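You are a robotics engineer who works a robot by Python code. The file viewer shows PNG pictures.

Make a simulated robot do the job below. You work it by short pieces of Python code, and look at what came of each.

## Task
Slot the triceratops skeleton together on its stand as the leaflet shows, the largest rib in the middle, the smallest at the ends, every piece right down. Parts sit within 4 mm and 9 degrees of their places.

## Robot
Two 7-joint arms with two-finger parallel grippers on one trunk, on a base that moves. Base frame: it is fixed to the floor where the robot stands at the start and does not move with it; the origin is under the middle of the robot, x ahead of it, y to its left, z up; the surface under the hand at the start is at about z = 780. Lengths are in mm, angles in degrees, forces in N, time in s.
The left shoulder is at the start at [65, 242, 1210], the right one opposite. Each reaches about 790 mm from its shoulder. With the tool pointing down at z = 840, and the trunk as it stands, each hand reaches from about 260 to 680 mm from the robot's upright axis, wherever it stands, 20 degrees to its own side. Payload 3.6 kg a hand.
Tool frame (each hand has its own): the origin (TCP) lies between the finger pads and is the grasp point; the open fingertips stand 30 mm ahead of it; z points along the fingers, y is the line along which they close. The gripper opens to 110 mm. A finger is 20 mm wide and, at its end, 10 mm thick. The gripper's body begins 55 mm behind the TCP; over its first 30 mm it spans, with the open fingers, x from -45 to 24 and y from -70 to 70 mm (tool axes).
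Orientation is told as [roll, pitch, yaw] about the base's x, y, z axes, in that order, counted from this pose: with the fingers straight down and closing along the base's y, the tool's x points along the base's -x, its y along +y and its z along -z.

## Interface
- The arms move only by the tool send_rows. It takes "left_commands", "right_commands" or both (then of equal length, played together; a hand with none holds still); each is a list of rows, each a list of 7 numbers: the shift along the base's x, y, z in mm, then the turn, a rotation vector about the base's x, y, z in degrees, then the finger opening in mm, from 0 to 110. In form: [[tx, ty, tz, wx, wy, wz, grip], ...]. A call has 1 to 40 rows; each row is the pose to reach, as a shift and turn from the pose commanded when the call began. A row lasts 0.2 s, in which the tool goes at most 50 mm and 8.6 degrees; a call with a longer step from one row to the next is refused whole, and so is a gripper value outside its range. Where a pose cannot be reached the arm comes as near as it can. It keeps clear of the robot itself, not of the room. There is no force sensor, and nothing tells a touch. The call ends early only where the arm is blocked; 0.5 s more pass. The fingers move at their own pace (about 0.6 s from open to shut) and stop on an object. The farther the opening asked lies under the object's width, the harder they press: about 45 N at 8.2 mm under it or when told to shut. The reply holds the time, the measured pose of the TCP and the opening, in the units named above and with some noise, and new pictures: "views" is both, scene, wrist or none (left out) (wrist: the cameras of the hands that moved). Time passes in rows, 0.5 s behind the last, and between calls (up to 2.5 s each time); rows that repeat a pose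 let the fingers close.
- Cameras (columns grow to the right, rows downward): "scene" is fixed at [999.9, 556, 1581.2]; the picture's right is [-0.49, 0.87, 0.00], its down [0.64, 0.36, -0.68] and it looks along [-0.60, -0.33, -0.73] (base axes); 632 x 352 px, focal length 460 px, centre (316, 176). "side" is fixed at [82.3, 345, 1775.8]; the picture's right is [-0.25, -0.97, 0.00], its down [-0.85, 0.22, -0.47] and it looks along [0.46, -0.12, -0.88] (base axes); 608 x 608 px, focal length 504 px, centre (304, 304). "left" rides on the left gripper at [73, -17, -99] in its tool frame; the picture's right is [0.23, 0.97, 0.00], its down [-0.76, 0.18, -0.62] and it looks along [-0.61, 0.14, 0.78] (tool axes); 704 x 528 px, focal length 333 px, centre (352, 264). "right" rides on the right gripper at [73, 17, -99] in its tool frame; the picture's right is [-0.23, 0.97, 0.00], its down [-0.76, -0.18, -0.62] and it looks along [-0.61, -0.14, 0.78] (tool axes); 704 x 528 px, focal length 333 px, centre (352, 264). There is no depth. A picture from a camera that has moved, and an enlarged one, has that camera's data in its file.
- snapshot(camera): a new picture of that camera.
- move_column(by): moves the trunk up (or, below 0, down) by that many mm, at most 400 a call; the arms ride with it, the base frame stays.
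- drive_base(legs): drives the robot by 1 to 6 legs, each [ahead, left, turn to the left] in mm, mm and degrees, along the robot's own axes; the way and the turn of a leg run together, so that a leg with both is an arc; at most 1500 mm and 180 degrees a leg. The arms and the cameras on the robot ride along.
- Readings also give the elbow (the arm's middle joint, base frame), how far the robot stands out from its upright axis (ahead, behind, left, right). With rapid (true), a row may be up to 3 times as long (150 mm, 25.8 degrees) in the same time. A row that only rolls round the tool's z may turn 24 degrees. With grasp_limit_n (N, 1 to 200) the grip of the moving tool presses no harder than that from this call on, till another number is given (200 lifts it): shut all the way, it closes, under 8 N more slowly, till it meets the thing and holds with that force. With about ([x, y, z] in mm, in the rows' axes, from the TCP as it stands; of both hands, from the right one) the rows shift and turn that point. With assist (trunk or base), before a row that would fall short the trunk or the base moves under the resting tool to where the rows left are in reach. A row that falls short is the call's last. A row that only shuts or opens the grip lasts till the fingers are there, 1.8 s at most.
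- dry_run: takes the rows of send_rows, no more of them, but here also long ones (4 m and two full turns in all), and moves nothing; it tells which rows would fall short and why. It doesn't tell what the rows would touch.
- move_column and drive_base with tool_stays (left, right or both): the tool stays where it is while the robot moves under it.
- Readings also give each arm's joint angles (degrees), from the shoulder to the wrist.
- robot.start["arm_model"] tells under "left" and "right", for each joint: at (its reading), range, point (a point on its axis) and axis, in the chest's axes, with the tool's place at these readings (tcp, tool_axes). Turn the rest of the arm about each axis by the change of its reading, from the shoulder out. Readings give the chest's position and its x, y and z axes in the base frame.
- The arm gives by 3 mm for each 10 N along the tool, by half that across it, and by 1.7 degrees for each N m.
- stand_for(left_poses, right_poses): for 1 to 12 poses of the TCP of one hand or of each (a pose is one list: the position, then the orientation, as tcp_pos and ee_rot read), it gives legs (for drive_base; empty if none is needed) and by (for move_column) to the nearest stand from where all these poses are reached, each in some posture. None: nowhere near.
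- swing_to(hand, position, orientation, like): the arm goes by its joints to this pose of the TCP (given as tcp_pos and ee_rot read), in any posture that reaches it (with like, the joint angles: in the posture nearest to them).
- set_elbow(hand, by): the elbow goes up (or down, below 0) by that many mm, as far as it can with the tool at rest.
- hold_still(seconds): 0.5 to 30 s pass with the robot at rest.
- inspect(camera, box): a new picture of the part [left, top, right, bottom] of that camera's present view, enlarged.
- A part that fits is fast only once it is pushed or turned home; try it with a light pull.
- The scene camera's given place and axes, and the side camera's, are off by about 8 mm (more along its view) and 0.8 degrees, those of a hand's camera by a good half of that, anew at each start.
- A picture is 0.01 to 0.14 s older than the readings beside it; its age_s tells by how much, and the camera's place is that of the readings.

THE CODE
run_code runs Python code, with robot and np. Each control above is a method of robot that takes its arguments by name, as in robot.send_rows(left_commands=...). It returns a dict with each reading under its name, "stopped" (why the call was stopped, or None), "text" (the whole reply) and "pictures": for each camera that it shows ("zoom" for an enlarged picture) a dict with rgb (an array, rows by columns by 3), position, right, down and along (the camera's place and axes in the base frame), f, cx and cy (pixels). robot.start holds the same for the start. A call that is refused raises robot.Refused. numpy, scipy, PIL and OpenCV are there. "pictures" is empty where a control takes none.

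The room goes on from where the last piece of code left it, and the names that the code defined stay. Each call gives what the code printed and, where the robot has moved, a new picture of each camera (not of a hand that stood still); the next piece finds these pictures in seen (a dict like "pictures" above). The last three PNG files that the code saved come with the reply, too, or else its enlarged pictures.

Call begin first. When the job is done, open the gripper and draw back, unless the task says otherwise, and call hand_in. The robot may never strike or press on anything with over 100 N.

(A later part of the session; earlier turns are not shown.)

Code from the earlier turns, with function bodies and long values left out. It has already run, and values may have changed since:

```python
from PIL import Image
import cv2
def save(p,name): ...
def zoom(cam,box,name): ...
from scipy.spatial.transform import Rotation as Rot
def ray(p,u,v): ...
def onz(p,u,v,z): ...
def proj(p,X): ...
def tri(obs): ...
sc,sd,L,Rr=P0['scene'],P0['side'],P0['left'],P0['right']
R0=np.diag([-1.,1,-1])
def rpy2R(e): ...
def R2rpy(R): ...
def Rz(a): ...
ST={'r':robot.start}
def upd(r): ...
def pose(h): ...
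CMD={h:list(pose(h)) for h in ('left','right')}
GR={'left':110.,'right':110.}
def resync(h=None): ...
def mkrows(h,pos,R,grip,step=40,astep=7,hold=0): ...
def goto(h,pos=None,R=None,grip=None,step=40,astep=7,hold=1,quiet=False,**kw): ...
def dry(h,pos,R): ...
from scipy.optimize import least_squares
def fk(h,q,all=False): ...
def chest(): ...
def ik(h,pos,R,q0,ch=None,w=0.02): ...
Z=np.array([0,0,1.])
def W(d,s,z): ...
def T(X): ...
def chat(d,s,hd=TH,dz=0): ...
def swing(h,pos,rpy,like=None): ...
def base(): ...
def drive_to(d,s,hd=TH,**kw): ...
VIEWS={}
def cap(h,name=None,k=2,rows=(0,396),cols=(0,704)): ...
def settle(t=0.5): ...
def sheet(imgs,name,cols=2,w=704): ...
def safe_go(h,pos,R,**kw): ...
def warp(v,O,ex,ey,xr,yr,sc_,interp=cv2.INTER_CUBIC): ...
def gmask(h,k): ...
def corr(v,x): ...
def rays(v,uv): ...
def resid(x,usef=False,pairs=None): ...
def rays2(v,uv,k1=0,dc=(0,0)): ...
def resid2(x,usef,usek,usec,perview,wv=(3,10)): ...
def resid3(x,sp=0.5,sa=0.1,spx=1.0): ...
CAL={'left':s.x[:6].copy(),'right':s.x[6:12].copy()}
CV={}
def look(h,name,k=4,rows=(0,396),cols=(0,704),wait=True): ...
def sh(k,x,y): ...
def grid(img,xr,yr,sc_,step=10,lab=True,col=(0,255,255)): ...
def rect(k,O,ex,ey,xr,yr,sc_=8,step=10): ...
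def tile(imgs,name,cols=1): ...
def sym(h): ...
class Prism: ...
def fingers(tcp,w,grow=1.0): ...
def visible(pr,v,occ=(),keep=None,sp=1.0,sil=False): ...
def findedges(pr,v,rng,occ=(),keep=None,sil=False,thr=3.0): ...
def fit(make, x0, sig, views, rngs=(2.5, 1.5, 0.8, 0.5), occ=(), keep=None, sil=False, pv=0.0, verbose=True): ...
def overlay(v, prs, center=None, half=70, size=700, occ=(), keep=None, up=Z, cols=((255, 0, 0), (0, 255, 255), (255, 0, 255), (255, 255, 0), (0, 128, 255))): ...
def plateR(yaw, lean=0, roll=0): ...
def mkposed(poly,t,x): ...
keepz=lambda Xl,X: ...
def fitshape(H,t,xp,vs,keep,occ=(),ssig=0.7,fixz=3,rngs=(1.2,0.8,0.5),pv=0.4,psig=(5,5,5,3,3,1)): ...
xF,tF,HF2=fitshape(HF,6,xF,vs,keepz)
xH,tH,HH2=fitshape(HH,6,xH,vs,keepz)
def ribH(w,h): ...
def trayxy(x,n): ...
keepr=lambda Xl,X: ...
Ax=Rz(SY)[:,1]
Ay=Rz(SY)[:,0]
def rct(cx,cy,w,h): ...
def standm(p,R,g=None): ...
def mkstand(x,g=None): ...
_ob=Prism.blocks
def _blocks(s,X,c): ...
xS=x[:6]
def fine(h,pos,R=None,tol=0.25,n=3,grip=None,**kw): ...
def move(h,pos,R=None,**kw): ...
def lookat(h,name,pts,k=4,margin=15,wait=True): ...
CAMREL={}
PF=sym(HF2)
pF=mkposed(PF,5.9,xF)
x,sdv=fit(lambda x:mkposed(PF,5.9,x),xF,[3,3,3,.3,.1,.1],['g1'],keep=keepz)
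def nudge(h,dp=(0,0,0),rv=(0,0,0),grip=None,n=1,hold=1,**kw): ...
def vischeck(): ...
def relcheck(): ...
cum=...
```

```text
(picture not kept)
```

```python
for h in ('left','right'):
    o=[];Rs=[]
    for k,v0 in VIEWS.items():
        if v0['hand']!=h: continue
        p,R=v0['tcp']; o.append(R.T@(v0['position']-p)); Rs.append(R.T@np.array([v0['right'],v0['down'],v0['along']]).T)
    Rm=Rot.from_matrix(Rs).mean().as_matrix(); print(h,len(o),np.mean(o,0),np.std(o,0),(Rot.from_matrix(Rs)*Rot.from_matrix(Rm).inv()).as_rotvec(degrees=True).std(0))
    nom=np.array([73,-17 if h=='left' else 17,-99.]); pm=(np.mean(o,0)*2+nom)/3
    CAMREL[h]=(pm+Rm@CAL[h][:3],Rm@Rot.from_rotvec(CAL[h][3:],degrees=True).as_matrix()); print(CAMREL[h][0])
def camR(v): return np.array([v['right'],v['down'],v['along']]).T
def toolpose(v):
    cp,cR=CAMREL[v['hand']]; R=camR(v)@cR.T; return v['position']-R@cp,R
def look(h,name,k=4,rows=(0,396),cols=(0,704),wait=True):
    if wait: settle()
    v=cap(h,name,k,rows,cols); v=corr(v,CAL[h]); v['tcp']=toolpose(v); CV[name]=v; return v
def rvec(Ra,Rb): return Rot.from_matrix(Ra@Rb.T).as_rotvec(degrees=True)
def shift(h,dp=(0,0,0),rv=(0,0,0),step=10,astep=4,grip=None,hold=2,**kw):
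    n=max(1,int(np.ceil(np.linalg.norm(dp)/step)),int(np.ceil(np.linalg.norm(rv)/astep)))
    a,b=nudge(h,dp,rv,grip,n,hold,**kw); r=ST['r']
    print(h,'cmd',T(np.array(dp,float)),'got',T(a),'now',T(pose(h)[0]),r[h+'_ee_rot'],'w',r[h+'_width']); return a
def pickerr(name,poly,t,x0,gp,keep,k=4,occ=(),sig=(3,3,3,1,.3,.3)):
    pr=mkposed(poly,t,x0); v=lookat('left',name,pr.w(pr.verts()),k=k)
    x_,sd_=fit(lambda y:mkposed(poly,t,y),x0,sig,[name],keep=keep,occ=occ); pr=mkposed(poly,t,x_)
    p,R=toolpose(v); dp=pr.w(gp)-p; rv=rvec(pr.R@R0,R); print('part',x_,'need',T(dp),rv); return dp,rv,pr
dp,rv,pr=pickerr('g1',PF,5.9,xF,[0,0,0],keepz)
shift('left',dp+[0,0,8],rv,grip=24)
dp,rv,pr=pickerr('g2',PF,5.9,xF,[0,0,0],keepz)
tile([overlay('g2',pr,half=55,keep=keepz)],'a.png')
```

```text
left 15 [ 73.36 -16.47 -98.88] [0.74 0.76 0.7 ] [0.08 0.08 0.08]
[ 75.79 -15.16 -96.15]
right 9 [ 72.09  17.08 -97.84] [0.69 0.75 0.42] [0.05 0.05 0.11]
[ 68.85  18.06 -95.79]
fit n ['441/464'] med 0.043 
part [520.85  85.53 892.27  18.7    0.03   0.16] need [  0.34  -0.23 -51.65] [0.45 0.51 0.06]
left cmd [  0.34  -0.23 -43.65] got [  0.08  -0.67 -43.  ] now [520.57  85.11 901.5 ] [-0.1, 0.7, -71.4] w 23.8
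fit n ['435/464'] med 0.038 
part [520.09  85.64 892.99  18.77   0.07   0.15] need [ 0.39  0.59 -8.05] [-0.45 -0.19  0.09]
at 112 s; pictures: scene, left, side, a.png
```

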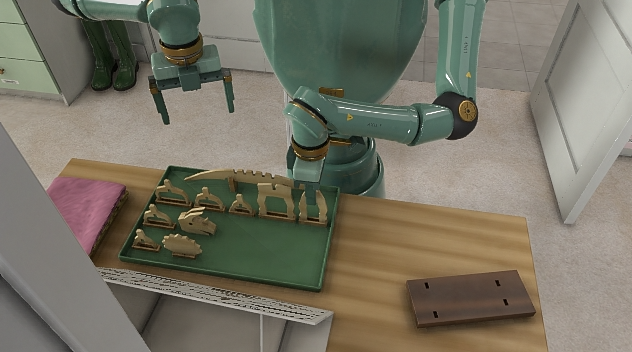

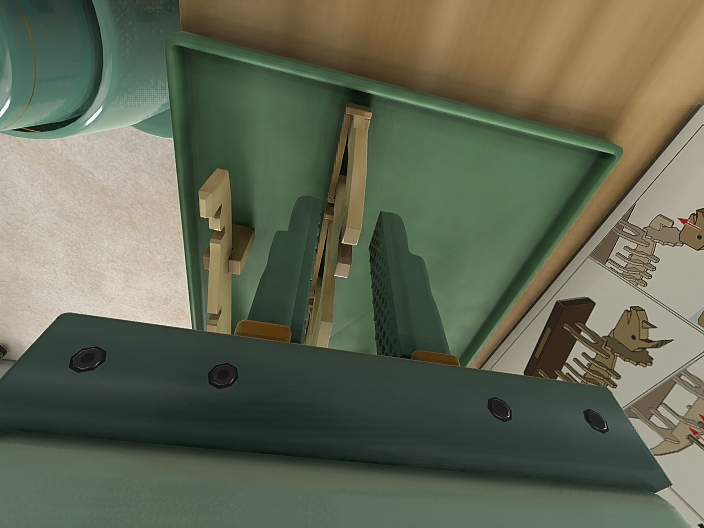

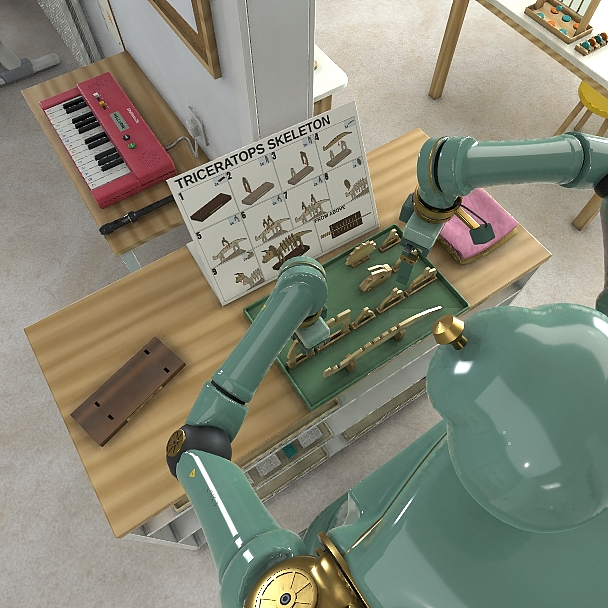

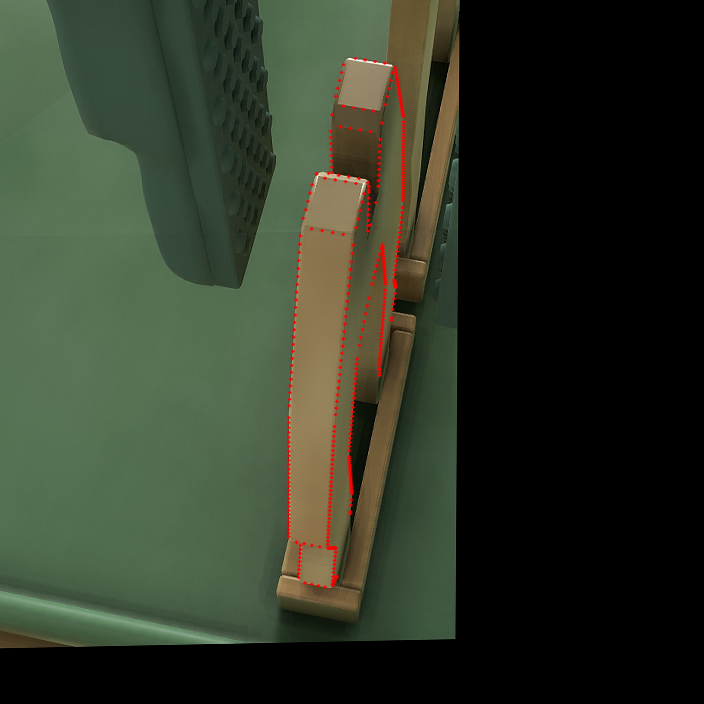

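```python
shift('left',dp,rv*0.8,grip=14)
shift('left',grip=0,hold=4,grasp_limit_n=30)
dp,rv,pr=pickerr('g3',PF,5.9,xF,[0,0,0],keepz)
shift('left',[0,0,25],step=5)
shift('left',[0,0,75],step=25)
def inhand(name,poly,t,loc0,keep=None,k=4,sig=(2,1,2,1,2,1),views=None):
    # loc: part pose in the tool frame: position, rotation vector about nominal R0
    def mk(y,v): 
        p,R=toolpose(v); return Prism(poly,t,p+R@y[:3],R@Rot.from_rotvec(y[3:6],degrees=True).as_matrix()@R0)
    p,R=pose('left'); pr=Prism(poly,t,p+R@np.array(loc0[:3]),R@R0)
    v=lookat('left',name,pr.w(pr.verts()),k=k)
    y,sd_=fit(lambda y:mk(y,v),loc0,sig,[name],keep=keep); print('in hand',y,sd_); return y,mk(y,v)
yF,pr=inhand('h1',PF,5.9,np.zeros(6),keep=lambda Xl,X:Xl[:,2]>-100)
tile([overlay('h1',pr,half=45)],'a.png')
```

```text
left cmd [ 0.39  0.59 -8.05] got [ 0.19 -0.07 -8.1 ] now [520.79  85.14 893.4 ] [0.0, 0.2, -71.4] w 13.7
left cmd [0. 0. 0.] got [-0.07 -0.19 -0.1 ] now [520.73  84.95 893.3 ] [-0.1, 0.2, -71.3] w 5.9
fit n ['250/263'] med 0.033 
part [519.79  86.66 893.49  18.53   0.14   0.1 ] need [0.11 0.41 1.47] [-0.16 -0.   -0.37]
left cmd [ 0.  0. 25.] got [ 0.   0.  23.8] now [520.73  84.95 917.2 ] [0.0, 0.2, -71.3] w 5.9
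left cmd [ 0.  0. 75.] got [-0.5   0.39 75.4 ] now [520.23  85.34 992.6 ] [-0.1, 0.2, -71.3] w 5.9
fit n ['263/281'] med 0.033 
in hand [-0.31  0.28 -0.52  0.14  0.27  0.26] [0.65 0.17 0.97 0.11 0.38 0.25]
at 118 s; pictures: scene, left, side, a.png
```

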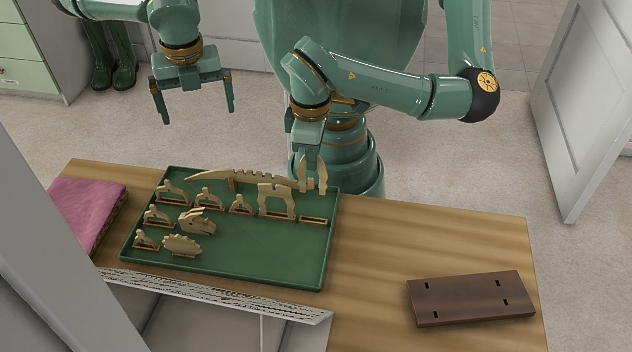

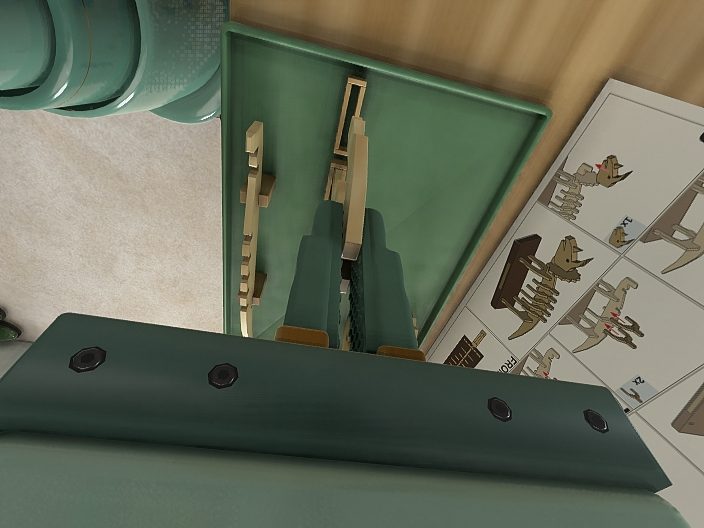

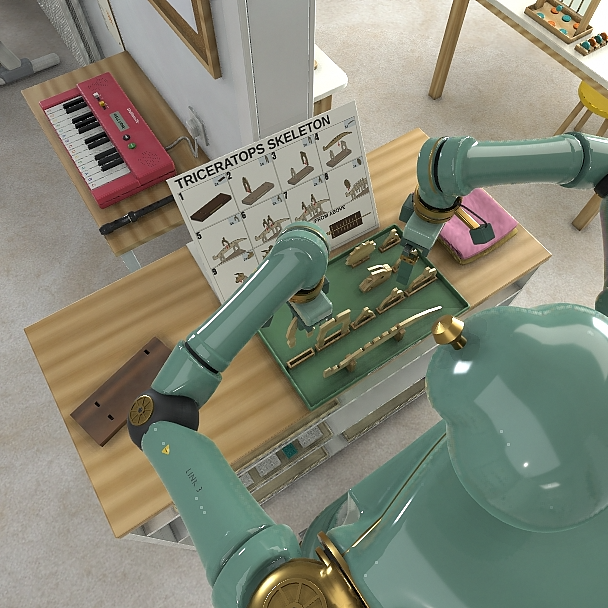

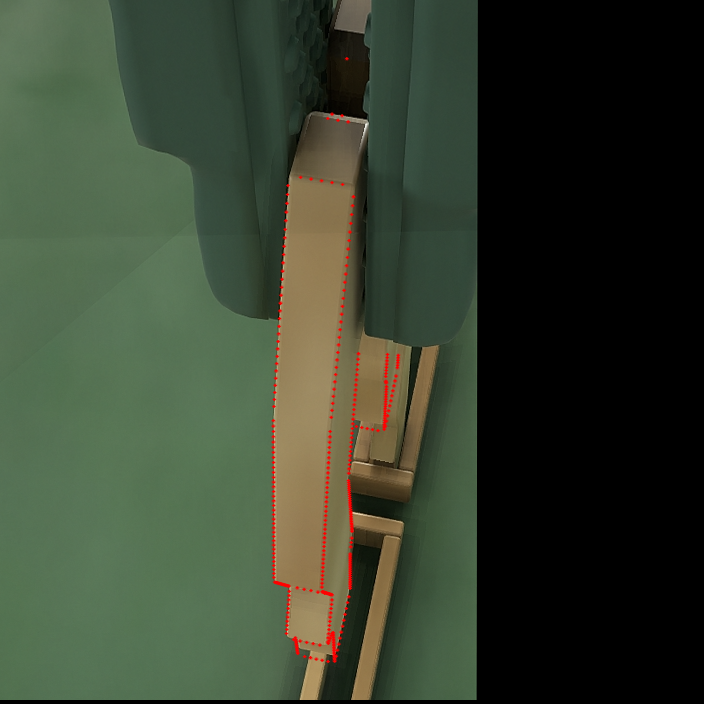

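```python
print('door',T(onz(sc,570,225,0)),T(onz(sc,528,120,0)),T(onz(sc,320,168,0)))
move('left',W(560,280,1000),[0,0,35])
def camgoal(h,cam,yaw,pitch):
    R=rpy2R([0,pitch,yaw]); return np.array(cam)-R@CAMREL[h][0],R
p,R=camgoal('right',W(545,30,1040),115,-25); print(T(p),ik('right',p,R,np.array(ST['r']['right_joint angles'])))
move('right',p,R)
pl,Rl=pose('left'); pr=Prism(PF,5.9,pl,Rl@R0)
v=lookat('right','o1',pr.w(pr.verts()))
x_,sd_=fit(lambda y:mkposed(PF,5.9,y),[*T(pl),125,0,0],[3,3,3,1,1,1],['o1'],keep=lambda Xl,X:Xl[:,2]>-100,occ=fingers((pl,Rl),6)); print(x_,sd_)
pr=mkposed(PF,5.9,x_)
tile([rect('o1',pr.w([0,-2.95,0]),pr.R[:,0],pr.R[:,2],(-45,45),(-120,-40),10,5)],'a.png')
```

```text
door [-230.53 1059.79    0.  ] [-921.62  980.18    0.  ] [-383.75  -50.81    0.  ]
left [435.8 451.2 999.5] [ 0.2 -0.1 35. ] w 5.9 err [ 1.39  0.33 -0.5 ] [0.22 0.03 0.  ] q [85.1, 43.0, -78.1, 105.5, 122.1, -118.2, 116.6]
[553.11 134.14 982.28] (array([  70.7 ,   11.78,  -65.37,   90.71,  105.65, -102.06,    6.54]), np.float64(0.017771170150900985), np.float64(34.775987324468964))
right [475.7 312.7 983.1] [  0.1 -25.  114.9] w 109.9 err [-0.91  1.62  0.82] [-0.04  0.08 -0.06] q [64.4, 8.5, -57.0, 91.0, 103.7, -111.9, 9.1]
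fit n ['258/289'] med 0.073 
[ 562.33  280.07 1000.96  124.96   -0.18   -0.41] [0.19 1.   0.41 0.49 0.66 0.26]
at 125 s; pictures: scene, right, left, side, a.png
```

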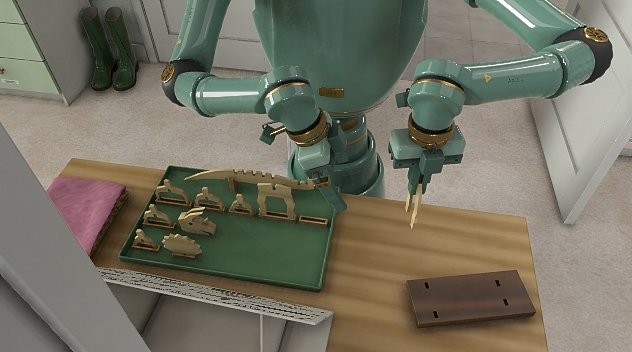

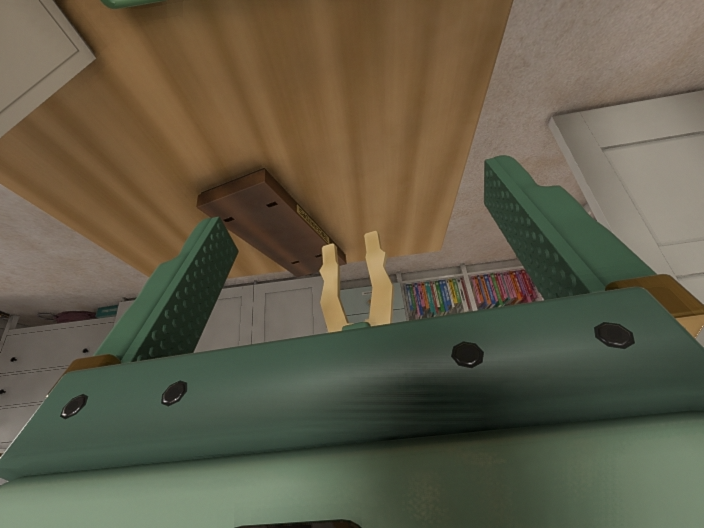

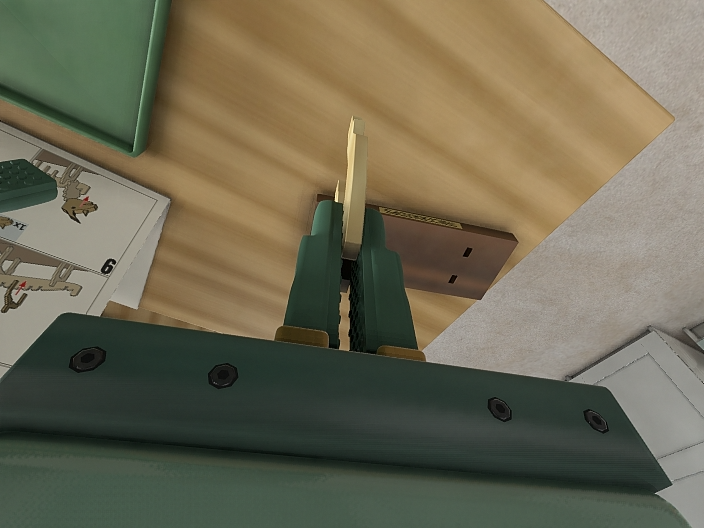

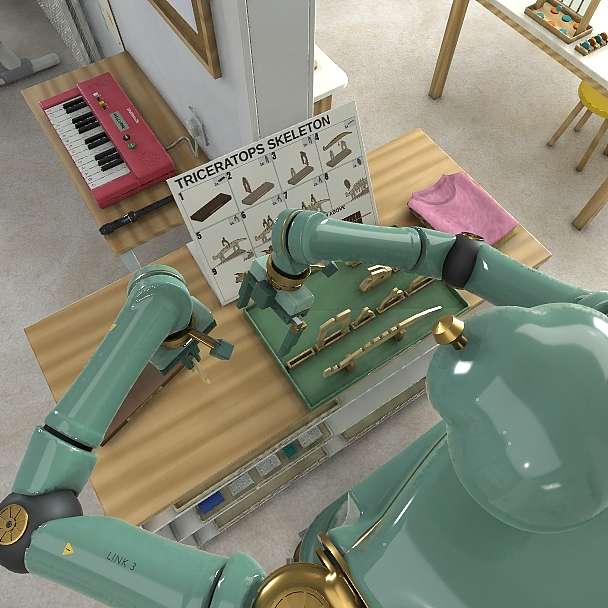

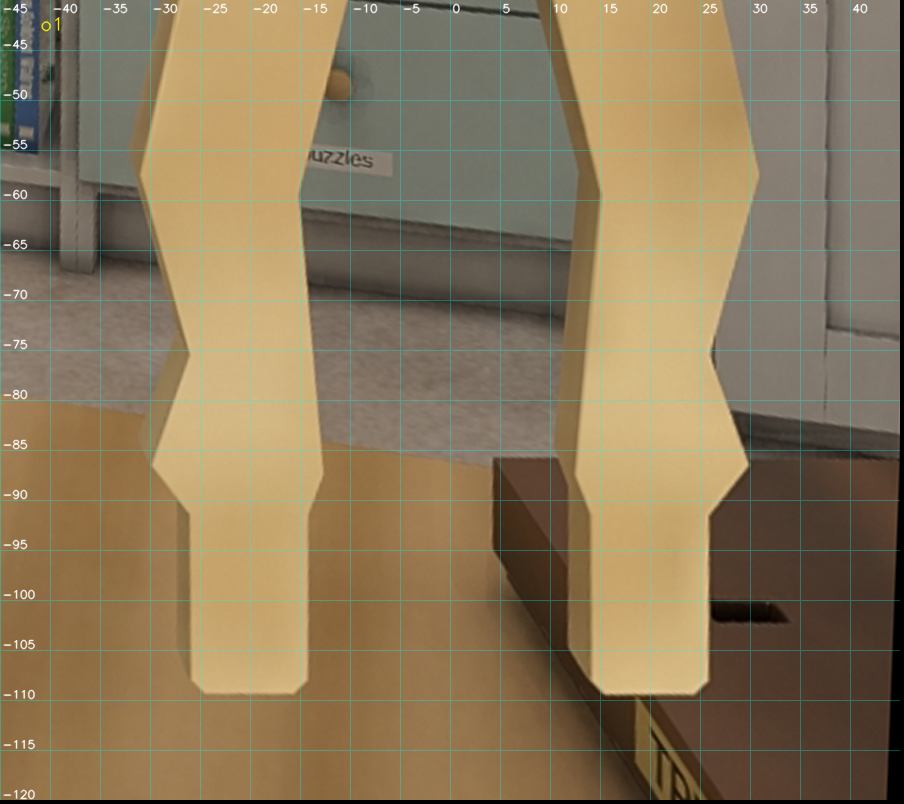

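```python
def legH(H,xc):
    H=[tuple(p) for p in H]; i=[k for k,p in enumerate(H) if p[1]<-105]
    return np.array(H[:i[0]-1]+[(xc+6,-91.3),(xc+6,-107.8),(xc+4.5,-109.3),(xc-4.5,-109.3),(xc-6,-107.8),(xc-6,-91.3)]+H[i[1]+2:])
PF=sym(legH(HF2,20.05)); PH=sym(legH(HH2,30.05))
SG=[48,220,90,136.5,20.05,30.1,6.7,12.8]
def held(poly,t,y,tp):
    p,R=tp; return Prism(poly,t,p+R@np.array(y[:3]),R@Rot.from_rotvec(y[3:6],degrees=True).as_matrix()@R0)
RS=plateR(xS[3]); pS=W(*xS[:3])
move('left',pS+[0,0,109.3+60],[0,0,35.0])
p,R=camgoal('right',W(555,185,935),105,-30); print(T(p),ik('right',p,R,np.array(ST['r']['right_joint angles'])))
move('right',p,R)
move('left',pS+[0,0,109.3+10],[0,0,35.0],step=15)
def standpts(x): return np.concatenate([m.w(m.verts()) for m in mkstand(x)])
def legalign(name,poly,y0,dx,obs=True,ysig=(.5,.2,.5,.2,.3,.3),zmin=None):
    global xS
    v=look('left',name,k=4,rows=(0,264))
    hp=held(poly,5.9,y0,toolpose(v)); kp=(lambda Xl,X:X[:,2]>xS[2]+1)
    y,sy=fit(lambda y:held(poly,5.9,y,toolpose(v)),y0,ysig,[name],rngs=(1.5,.8,.5,.4),keep=kp); hp=held(poly,5.9,y,toolpose(v))
    xs,ss=fit(mkstand,xS,[3,3,1.5,1,.3,.3],[name],rngs=(3,1.5,.8,.5),occ=[hp]+BUILT,sil=True)
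    Rs=plateR(*xs[3:]); ps=W(*xs[:3]); tip=Rs.T@(hp.w([0,0,-109.3])-ps)-[dx,0,0]; rv=Rs.T@rvec(hp.R,Rs@Rz(90))
    print('inhand',y,'stand',xs); print('own: tip in stand frame',tip,'rot',rv)
    ims=[overlay(name,[hp]+mkstand(xs),ps+Rs@[dx,-10,5],(32,32),600,keep=None)]
    if obs:
        vr=lookat('right',name+'r',np.r_[standpts(xS),hp.w(hp.verts())],wait=False); oc=fingers(toolpose(v),6)
        xl0=[*T(hp.p),xs[3]+90,0,0]
        xl,sl=fit(lambda y:mkposed(poly,5.9,y),xl0,[2,2,2,.3,.3,.5],[name+'r'],rngs=(3,1.5,.8,.5),occ=oc,keep=kp); hr=mkposed(poly,5.9,xl)
        xr,sr=fit(mkstand,xs,[2,2,2,.3,.3,.3],[name+'r'],rngs=(3,1.5,.8,.5),occ=[hr]+BUILT,sil=True)
        Rr=plateR(*xr[3:]); print('obs: tip',Rr.T@(hr.w([0,0,-109.3])-W(*xr[:3]))-[dx,0,0],'rot',Rr.T@rvec(hr.R,Rr@Rz(90)))
        ims.append(overlay(name+'r',[hr]+mkstand(xr),W(*xr[:3])+Rr@[dx,0,10],(45,45),600))
    tile(ims,'a.png',2)
    return y,tip,rv,Rs,hp
BUILT=[]
yF,tip,rv,Rs,hp=legalign('i1',PF,yF,0)
```

```text
left [448.3 655.7 972.8] [-0.1  0.  35. ] w 5.9 err [-0.26  1.93  0.67] [-0.08 -0.06  0.  ] q [77.2, 50.6, -66.7, 75.6, 114.3, -115.2, 75.6]
[581.44 290.77 886.47] (array([ 63.91, -18.22, -64.76,  47.37,  79.74, -76.88,  -9.33]), np.float64(0.019407816370960142), np.float64(4.7784917616735))
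right [452.  469.2 886.6] [  0.1 -30.  105.3] w 109.9 err [0.97 1.02 0.13] [-0.02  0.08  0.35] q [61.5, -19.9, -58.3, 46.4, 75.3, -80.0, -11.2]
left [449.2 652.4 922.3] [-0.2  0.  35. ] w 5.9 err [ 0.64 -1.37  0.17] [-0.16 -0.11  0.  ] q [71.6, 49.0, -66.3, 73.2, 107.7, -107.7, 70.8]
fit n ['313/336'] med 0.056 
fit n ['507/528', '10/15', '15/20', '16/32', '13/32'] med 0.032 
inhand [-0.31  0.29 -0.56  0.07  0.25  0.06] stand [640.5  465.94 801.51  35.03   0.14  -0.14]
own: tip in stand frame [ 0.77  0.2  11.44] rot [-0.05 -0.15  0.03]
fit n ['290/294'] med 0.086 
fit n ['367/526', '1/32', '13/32', '17/32', '10/32'] med 0.054 
obs: tip [-0.99  3.97  9.35] rot [-0.48  0.24  0.51]
at 130 s; pictures: scene, right, left, side, a.png
```

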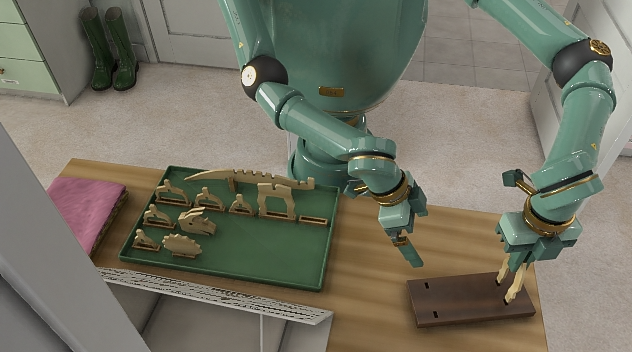

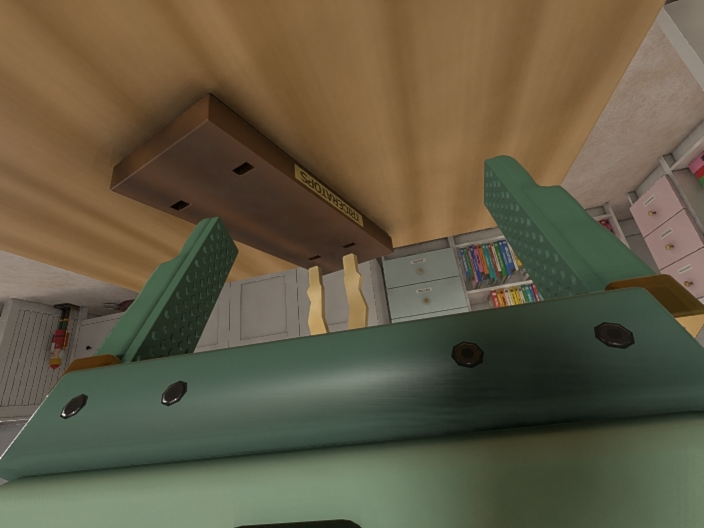

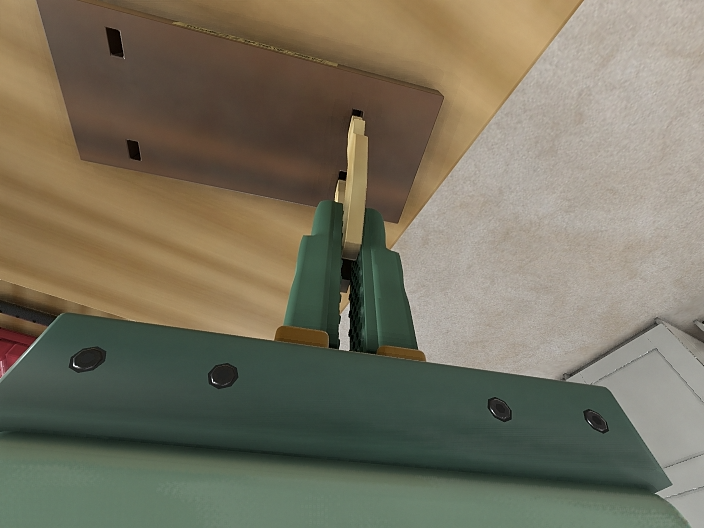

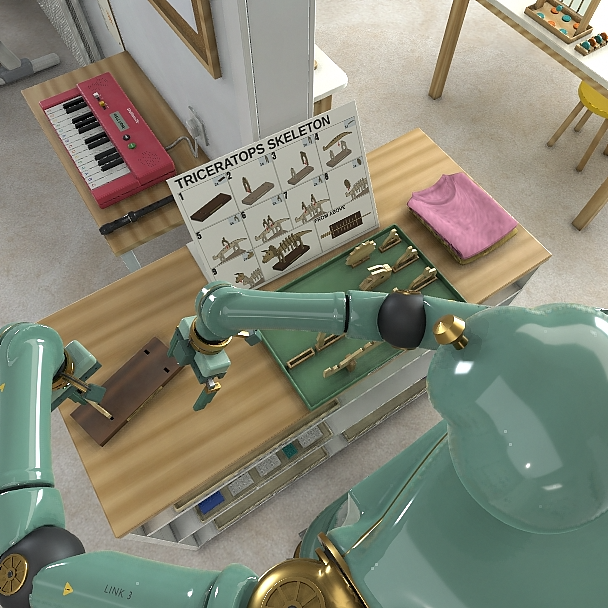

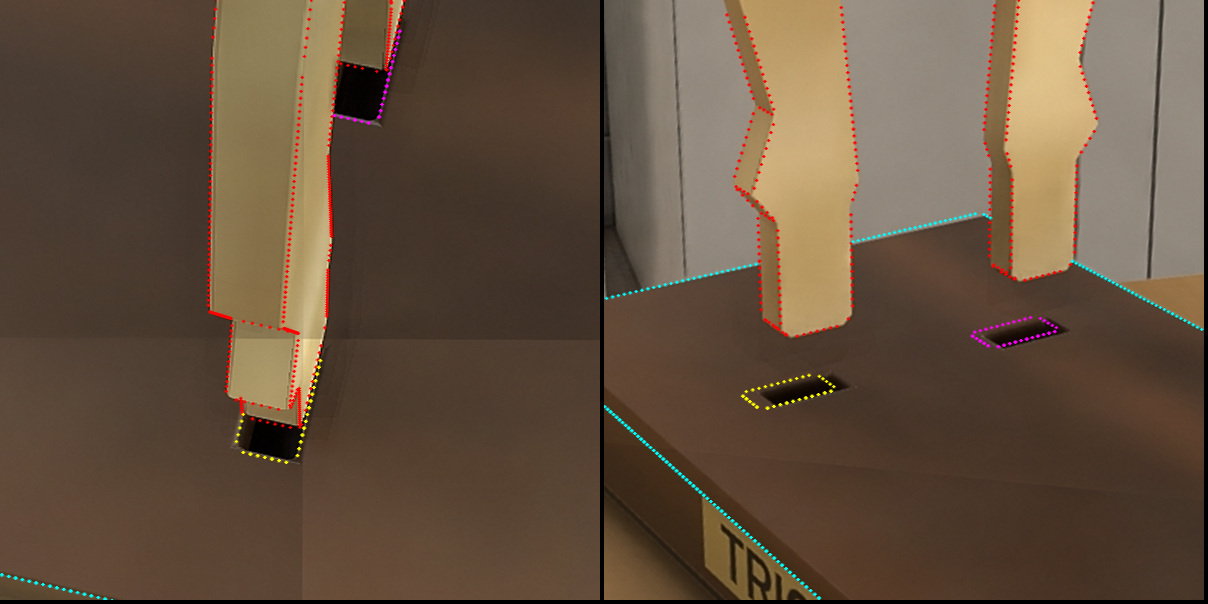

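```python
def coarse(ms,v,occ=(),keep=None,rng=4.,stp=0.25,sil=False,wts=None):
    v=CV[v] if isinstance(v,str) else v; ms=ms if isinstance(ms,list) else [ms]
    if 'gx' not in v:
        im=cv2.GaussianBlur(v['rgb'].astype(np.float32),(0,0),1.3); v['gx']=cv2.Sobel(im,cv2.CV_16S if False else cv2.CV_32F,1,0,ksize=1).astype(np.float16); v['gy']=cv2.Sobel(im,cv2.CV_32F,0,1,ksize=1).astype(np.float16)
    Xs=[];Ns=[];Ws=[]
    for j,m in enumerate(ms):
        a,b,u=visible(m,v,list(occ)+[o for o in ms if o is not m],keep,1.5,sil)
        if len(a)==0: continue
        V=m.w(m.verts()); X=V[a]*(1-u)+V[b]*u; tn=proj(v,X+(V[b]-V[a])*1e-3)-proj(v,X); tn/=np.linalg.norm(tn,axis=1)[:,None]
        Xs.append(X); Ns.append(np.c_[-tn[:,1],tn[:,0]]); Ws.append(np.full(len(X),1 if wts is None else wts[j]))
    X=np.concatenate(Xs); N=np.concatenate(Ns); Wt=np.concatenate(Ws); a=X.mean(0)-v['position']; a/=np.linalg.norm(a); r=np.cross(a,v['down']); r/=np.linalg.norm(r); u=np.cross(r,a)
    best=(-1,None); H,Wd=v['rgb'].shape[:2]
    for i in np.arange(-rng,rng+.01,stp):
        for j in np.arange(-rng,rng+.01,stp):
            uv=proj(v,X+i*r+j*u).astype(int); ii=np.clip(uv[:,1],0,H-1); jj=np.clip(uv[:,0],0,Wd-1)
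            g=np.linalg.norm(v['gx'][ii,jj].astype(np.float32)*N[:,:1]+v['gy'][ii,jj].astype(np.float32)*N[:,1:],axis=1); s_=(np.sqrt(np.minimum(g,40))*Wt).sum()
            if s_>best[0]: best=(s_,i*r+j*u)
    return best[1]
def standb(p,R,g=None,th=None):
    ms=standm(p,R,g); th=STH if th is None else th; m=ms[0]; ms[0]=Prism(m.poly,th,m.p,m.R,th/2); return ms
STH=20.
x,sdv=fit(lambda x:standb(W(*x[:3]),plateR(*x[3:6]),th=x[6]),np.r_[xS,20],[3,3,3,1,.05,.05,2],['C1','C3'],pv=0.7); print(x,sdv); STH=x[6]
tile([overlay(k,standb(W(*x[:3]),plateR(*x[3:6])),W(*x[:3])-40*Ay-10*Z,(70,40),750) for k in ('C1','C3')],'b.png',2)
def mkstand(x,g=None): return standb(W(*x[:3]),plateR(*x[3:6]),g)
def addp(x,dp): x=np.array(x,float); x[:3]+=T(dp); return x
sh_=coarse(mkstand(xS),'i1r',wts=[1,4,4,4,4]); print(T(sh_))
xr,sr=fit(mkstand,addp(xS,sh_),[2,2,2,.3,.2,.2],['i1r'],rngs=(.8,.5,.4)); print(xr,sr)
tile([overlay('i1r',mkstand(xr),W(*xr[:3])-60*Ax,(90,50),1000)],'a.png')
```

```text
fit n ['724/771', '48/48', '48/48', '32/48', '46/48', '811/855', '43/48', '47/48', '37/42', '41/48'] med 0.046 pv [[0.3, 0.1, 0.5], [-0.4, -0.1, -0.5]]
[641.71 466.46 803.    35.01   0.14   0.18  21.67] [0.49 0.49 0.49 0.02 0.03 0.03 0.09]
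[ 1.9  -0.17  0.99]
fit n ['707/899', '39/48', '37/48', '48/48', '48/48'] med 0.048 
[643.12 466.26 803.45  34.97   0.1    0.05] [0.09 0.13 0.09 0.05 0.06 0.04]
at 130 s; pictures: b.png, a.png
```

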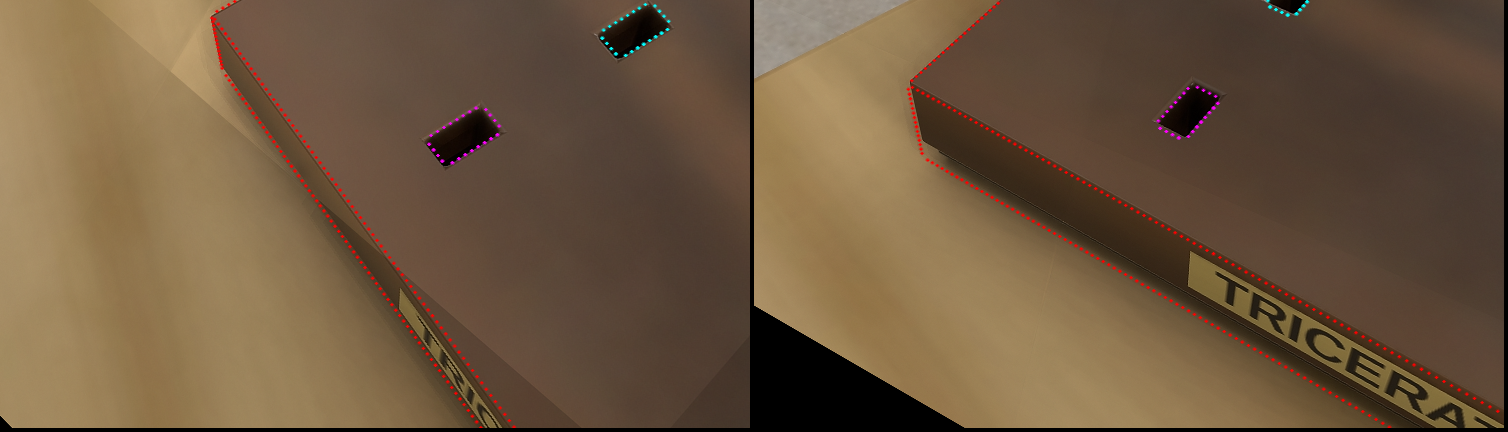

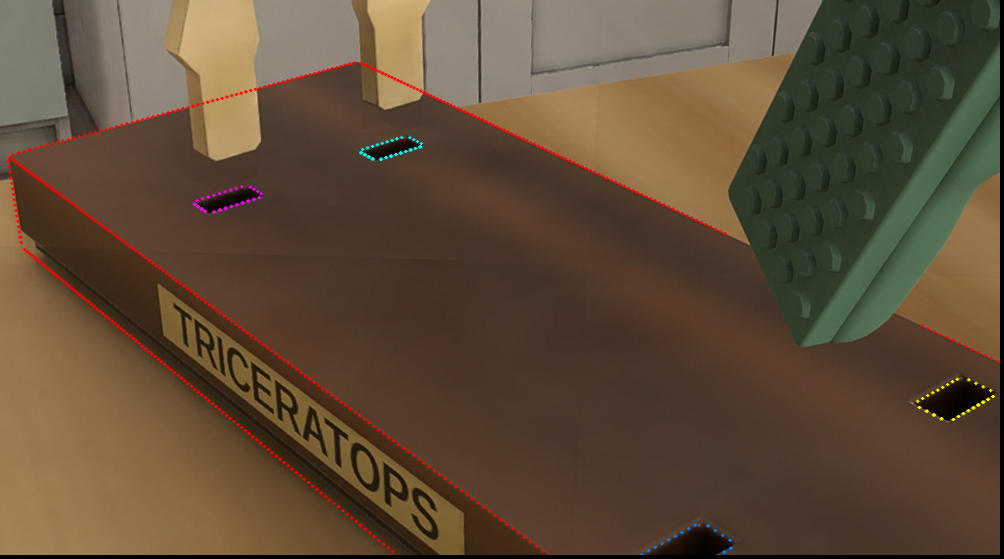

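```python
def mkstand(x,g=None): return standm(W(*x[:3]),plateR(*x[3:6]),g)
def vshift(v,z):
    o=dict(v); Rr=Rot.from_rotvec(z[3:6],degrees=True).as_matrix(); o['position']=v['position']+z[:3]
    for k in ('right','down','along'): o[k]=Rr@v[k]
    if 'tcp' in v: o['tcp']=(o['position']+Rr@(v['tcp'][0]-v['position']),Rr@v['tcp'][1])
    return o
def fitj(make,x0,sig,views,pvs,z0=None,rngs=(1.2,.8,.5,.4),occ=(),keeps=None,verbose=True):
    # make(x) -> list of prisms; pvs: per view None or (sigma mm, sigma deg); keeps: per prism
    x0=np.array(x0,float); n=len(x0); views=[CV[k] if isinstance(k,str) else k for k in views]; nv=len(views)
    sg=np.r_[np.array(sig,float),np.concatenate([np.repeat(p or (1e-3,1e-4),3) for p in pvs])]; zp=np.r_[x0,np.zeros(6*nv)]
    z=zp.copy() if z0 is None else np.array(z0,float); fr=sg>2e-3
    vw=lambda z,i: vshift(views[i],z[n+6*i:n+6*i+6])
    for rng in rngs:
        ms=make(z[:n]); obs=[]
        for i in range(nv):
            v=vw(z,i)
            for j,m in enumerate(ms):
                e=findedges(m,v,rng,list(occ)+[o for o in ms if o is not m],None if keeps is None else keeps[j])
                if e is not None and len(e['a']): obs.append((i,j,e))
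        fs=max(0.12,rng/5)
        def raw(z):
            Vs=[m.w(m.verts()) for m in make(z[:n])]; vs=[vw(z,i) for i in range(nv)]
            return [((proj(vs[i],Vs[j][e['a']]*(1-e['u'])+Vs[j][e['b']]*e['u'])-e['pt'])*e['nn']).sum(1)/e['ppm'] for i,j,e in obs]
        def f(y):
            zz=z.copy(); zz[fr]=zp[fr]+y; r=np.concatenate(raw(zz)); return np.r_[np.sign(r)*np.sqrt(np.log1p((r/fs)**2))*fs/0.4,y/sg[fr]]
        sl=least_squares(f,(z-zp)[fr],max_nfev=12); z[fr]=zp[fr]+sl.x
    rr=raw(z)
    if verbose: print('fitj',[' '.join('%d/%d'%((np.abs(a)<0.3).sum(),o[2]['n0']) for a,o in zip(rr,obs) if o[0]==i) for i in range(nv)],'med',round(float(np.median(np.abs(np.concatenate(rr)))),3),'cams',z[n:].reshape(-1,6)[[p is not None for p in pvs]].round(1).tolist())
    return z[:n],[vw(z,i) for i in range(nv)]
def legalign(name,poly,y0,dx,obs=True,new=True,ysig=(.7,.2,.7,.2,.4,.3)):
    v=look('left',name,k=4,rows=(0,264)) if new else CV[name]; tp=toolpose(v)
    hp=held(poly,5.9,y0,tp); sh_=coarse(mkstand(xS),v,occ=[hp]+BUILT,wts=[1,3,3,3,3],rng=3); x0=addp(xS,sh_)
    kp=lambda Xl,X:X[:,2]>xS[2]+1
    mk=lambda x:[held(poly,5.9,x[:6],tp)]+mkstand(x[6:]); sg=np.r_[ysig,2,2,1.5,1,.25,.25]; keeps=[kp]+[None]*5
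    x,vs=fitj(mk,np.r_[y0,x0],sg,[v],[None],occ=BUILT,keeps=keeps,verbose=not obs)
    def rep(x,lab):
        hp=held(poly,5.9,x[:6],tp); Rs=plateR(*x[9:]); tip=Rs.T@(hp.w([0,0,-109.3])-W(*x[6:9]))-[dx,0,0]; rv=Rs.T@rvec(hp.R,Rs@Rz(90))
        print(lab,'tip',tip,'rot',rv,'inhand',x[:6],'stand',x[6:]); return tip,rv,Rs,hp
    out=rep(x,'own')
    if obs:
        vr=lookat('right',name+'r',np.r_[standpts(xS),hp.w(hp.verts())],wait=False) if new else CV[name+'r']; vr['occ']=fingers(tp,6)
        sh_=coarse(mk(x),vr,occ=BUILT,wts=[1,1,3,3,3,3],keep=None)
        x,vs=fitj(mk,np.r_[y0,x0],sg,[v,vr],[None,(1.5,.25)],z0=np.r_[x,np.zeros(6),-sh_,0,0,0],occ=BUILT,keeps=keeps); out=rep(x,'joint')
    Rs=out[2]; c=W(*x[6:9])+Rs@[dx,0,0]
    tile([overlay(vs[0],mk(x),c+Rs@[0,-10,5],(32,32),600,keep=lambda Xl,X:X[:,2]>x[8]-.3)]+([overlay(vs[1],mk(x),c+10*Z,(35,35),600,keep=lambda Xl,X:X[:,2]>x[8]-.3)] if obs else []),'a.png',2)
    return (x[:6],)+out
yF,tip,rv,Rs,hp=legalign('i1',PF,yF,0,new=False)
```

```text
own tip [ 0.84 -0.2  11.83] rot [ 0.4  -0.05  0.15] inhand [-0.2   0.28 -0.71  0.05  0.19 -0.03] stand [640.79 466.11 801.27  35.     0.53  -0.22]
fitj ['310/333 702/723 22/30 36/36 37/48 37/48', '291/294 820/832 41/48 37/48 48/48 48/48'] med 0.035 cams [[-1.8, -0.5, -0.5, -0.3, 0.1, 0.0]]
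joint tip [ 0.68  0.41 10.75] rot [ 0.45 -0.17  0.07] inhand [-0.17  0.33  0.12  0.06 -0.11  0.04] stand [640.81 466.02 801.52  35.01   0.28  -0.1 ]
at 130 s; pictures: a.png
```

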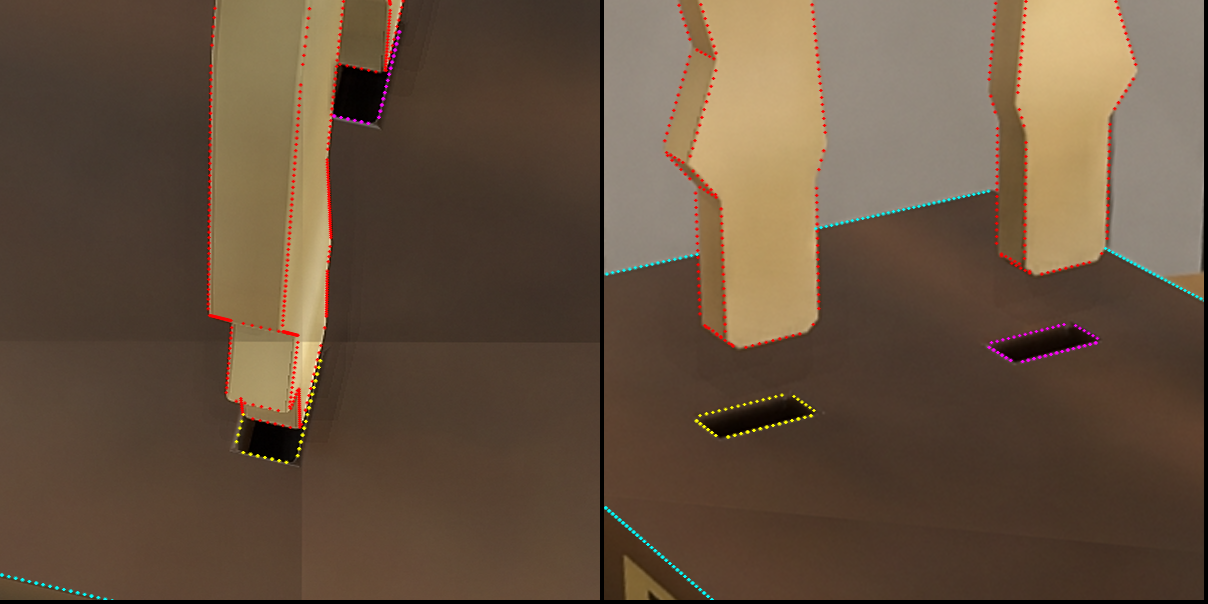

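```python
def correct(tip,rv,Rs,hp,tipl,zgoal,gain=1.,rg=0.6,step=3,**kw):
    dp=Rs@np.array([-tip[0]*gain,-tip[1]*gain,zgoal-tip[2]]); r=-Rs@rv*rg
    if np.linalg.norm(r)<0.12: r=np.zeros(3)
    arm=hp.w(tipl)-pose('left')[0]
    return shift('left',dp-np.cross(np.radians(r),arm),r,step=step,**kw)
correct(tip,rv,Rs,hp,[0,0,-109.3],2.2)
yF,tip,rv,Rs,hp=legalign('i1',PF,yF,0)
```

```text
left cmd [-0.06  0.46 -8.55] got [-2.15 -0.09 -9.3 ] now [639.12 465.14 913.2 ] [-0.1, 0.0, 35.0] w 5.9
own tip [1.54 0.27 0.44] rot [ 0.93 -0.29  0.07] inhand [-0.09  0.32 -0.04  0.04 -0.09 -0.01] stand [639.73 465.98 802.1   35.01   0.78   0.02]
fitj ['294/317 704/729 28/30 34/34 35/48 35/48', '311/313 819/830 35/39 35/38 48/48 48/48'] med 0.036 cams [[-1.9, -2.1, -2.1, -0.1, 0.1, 0.0]]
joint tip [0.51 0.01 1.6 ] rot [ 0.37 -0.36  0.04] inhand [-0.    0.3  -0.16  0.03 -0.12  0.01] stand [640.23 465.05 801.05  35.03   0.19   0.1 ]
at 132 s; pictures: scene, left, side, a.png
```

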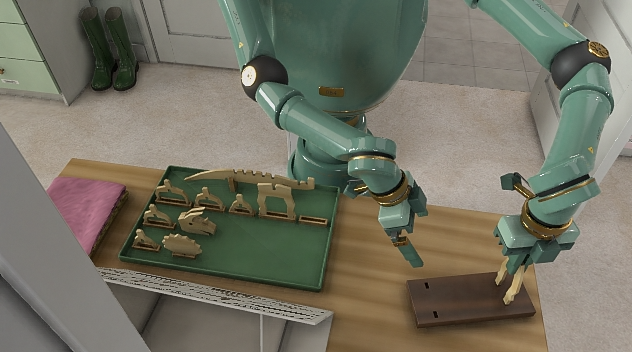

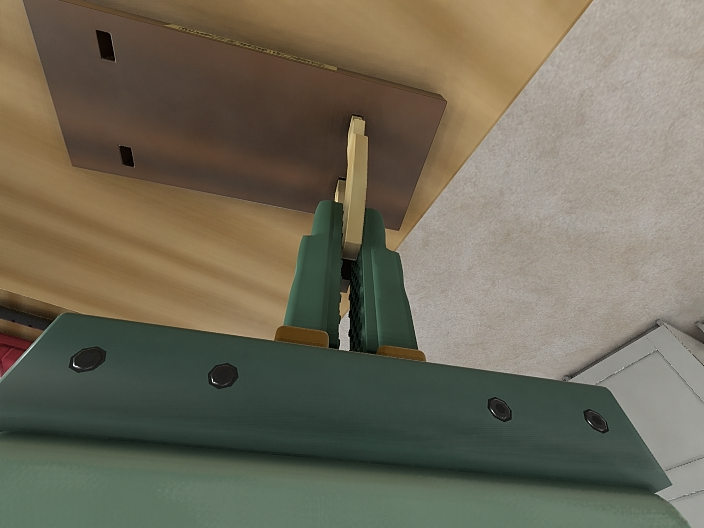

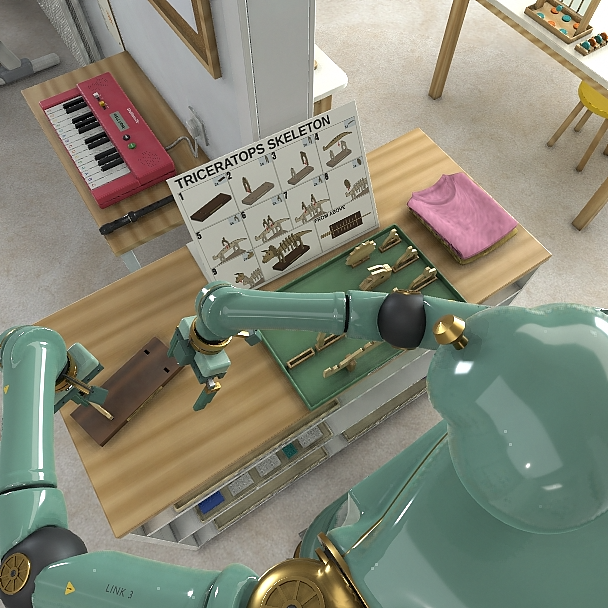

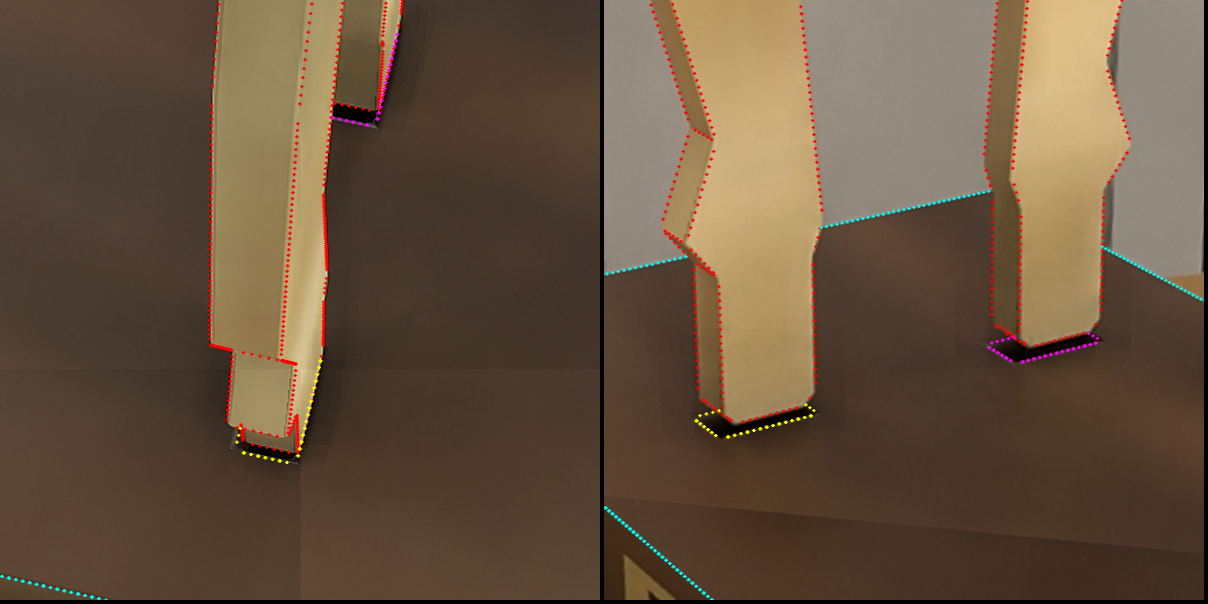

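```python
shift('left',Rs@[-0.6,0,0]); shift('left',[0,0,-4],step=1)
yF,tip,rv,Rs,hp=legalign('i1',PF,yF,0)
```

```text
left cmd [-0.16  0.58  0.  ] got [0.54 0.34 0.4 ] now [639.64 465.38 913.6 ] [-0.2, 0.0, 35.0] w 5.9
left cmd [ 0.  0. -4.] got [ 0.33  0.63 -4.3 ] now [639.96 466.01 909.3 ] [-0.2, 0.0, 35.0] w 5.9
own tip [ 0.19 -0.17 -1.38] rot [-0.04 -0.12  0.17] inhand [-0.2   0.29 -0.64  0.03  0.21 -0.09] stand [639.97 465.67 800.77  34.97   0.14  -0.11]
fitj ['264/296 693/729 32/32 34/34 20/48 48/48', '303/309 813/826 32/33 30/32 48/48 36/48'] med 0.041 cams [[-1.7, -1.0, -1.1, -0.3, 0.2, 0.1]]
joint tip [ 0.13  0.18 -1.99] rot [ 0.46 -0.18  0.01] inhand [-0.13  0.32 -0.01  0.01 -0.01 -0.05] stand [639.97 465.67 800.76  35.1    0.43  -0.03]
at 134 s; pictures: scene, left, side, a.png
```

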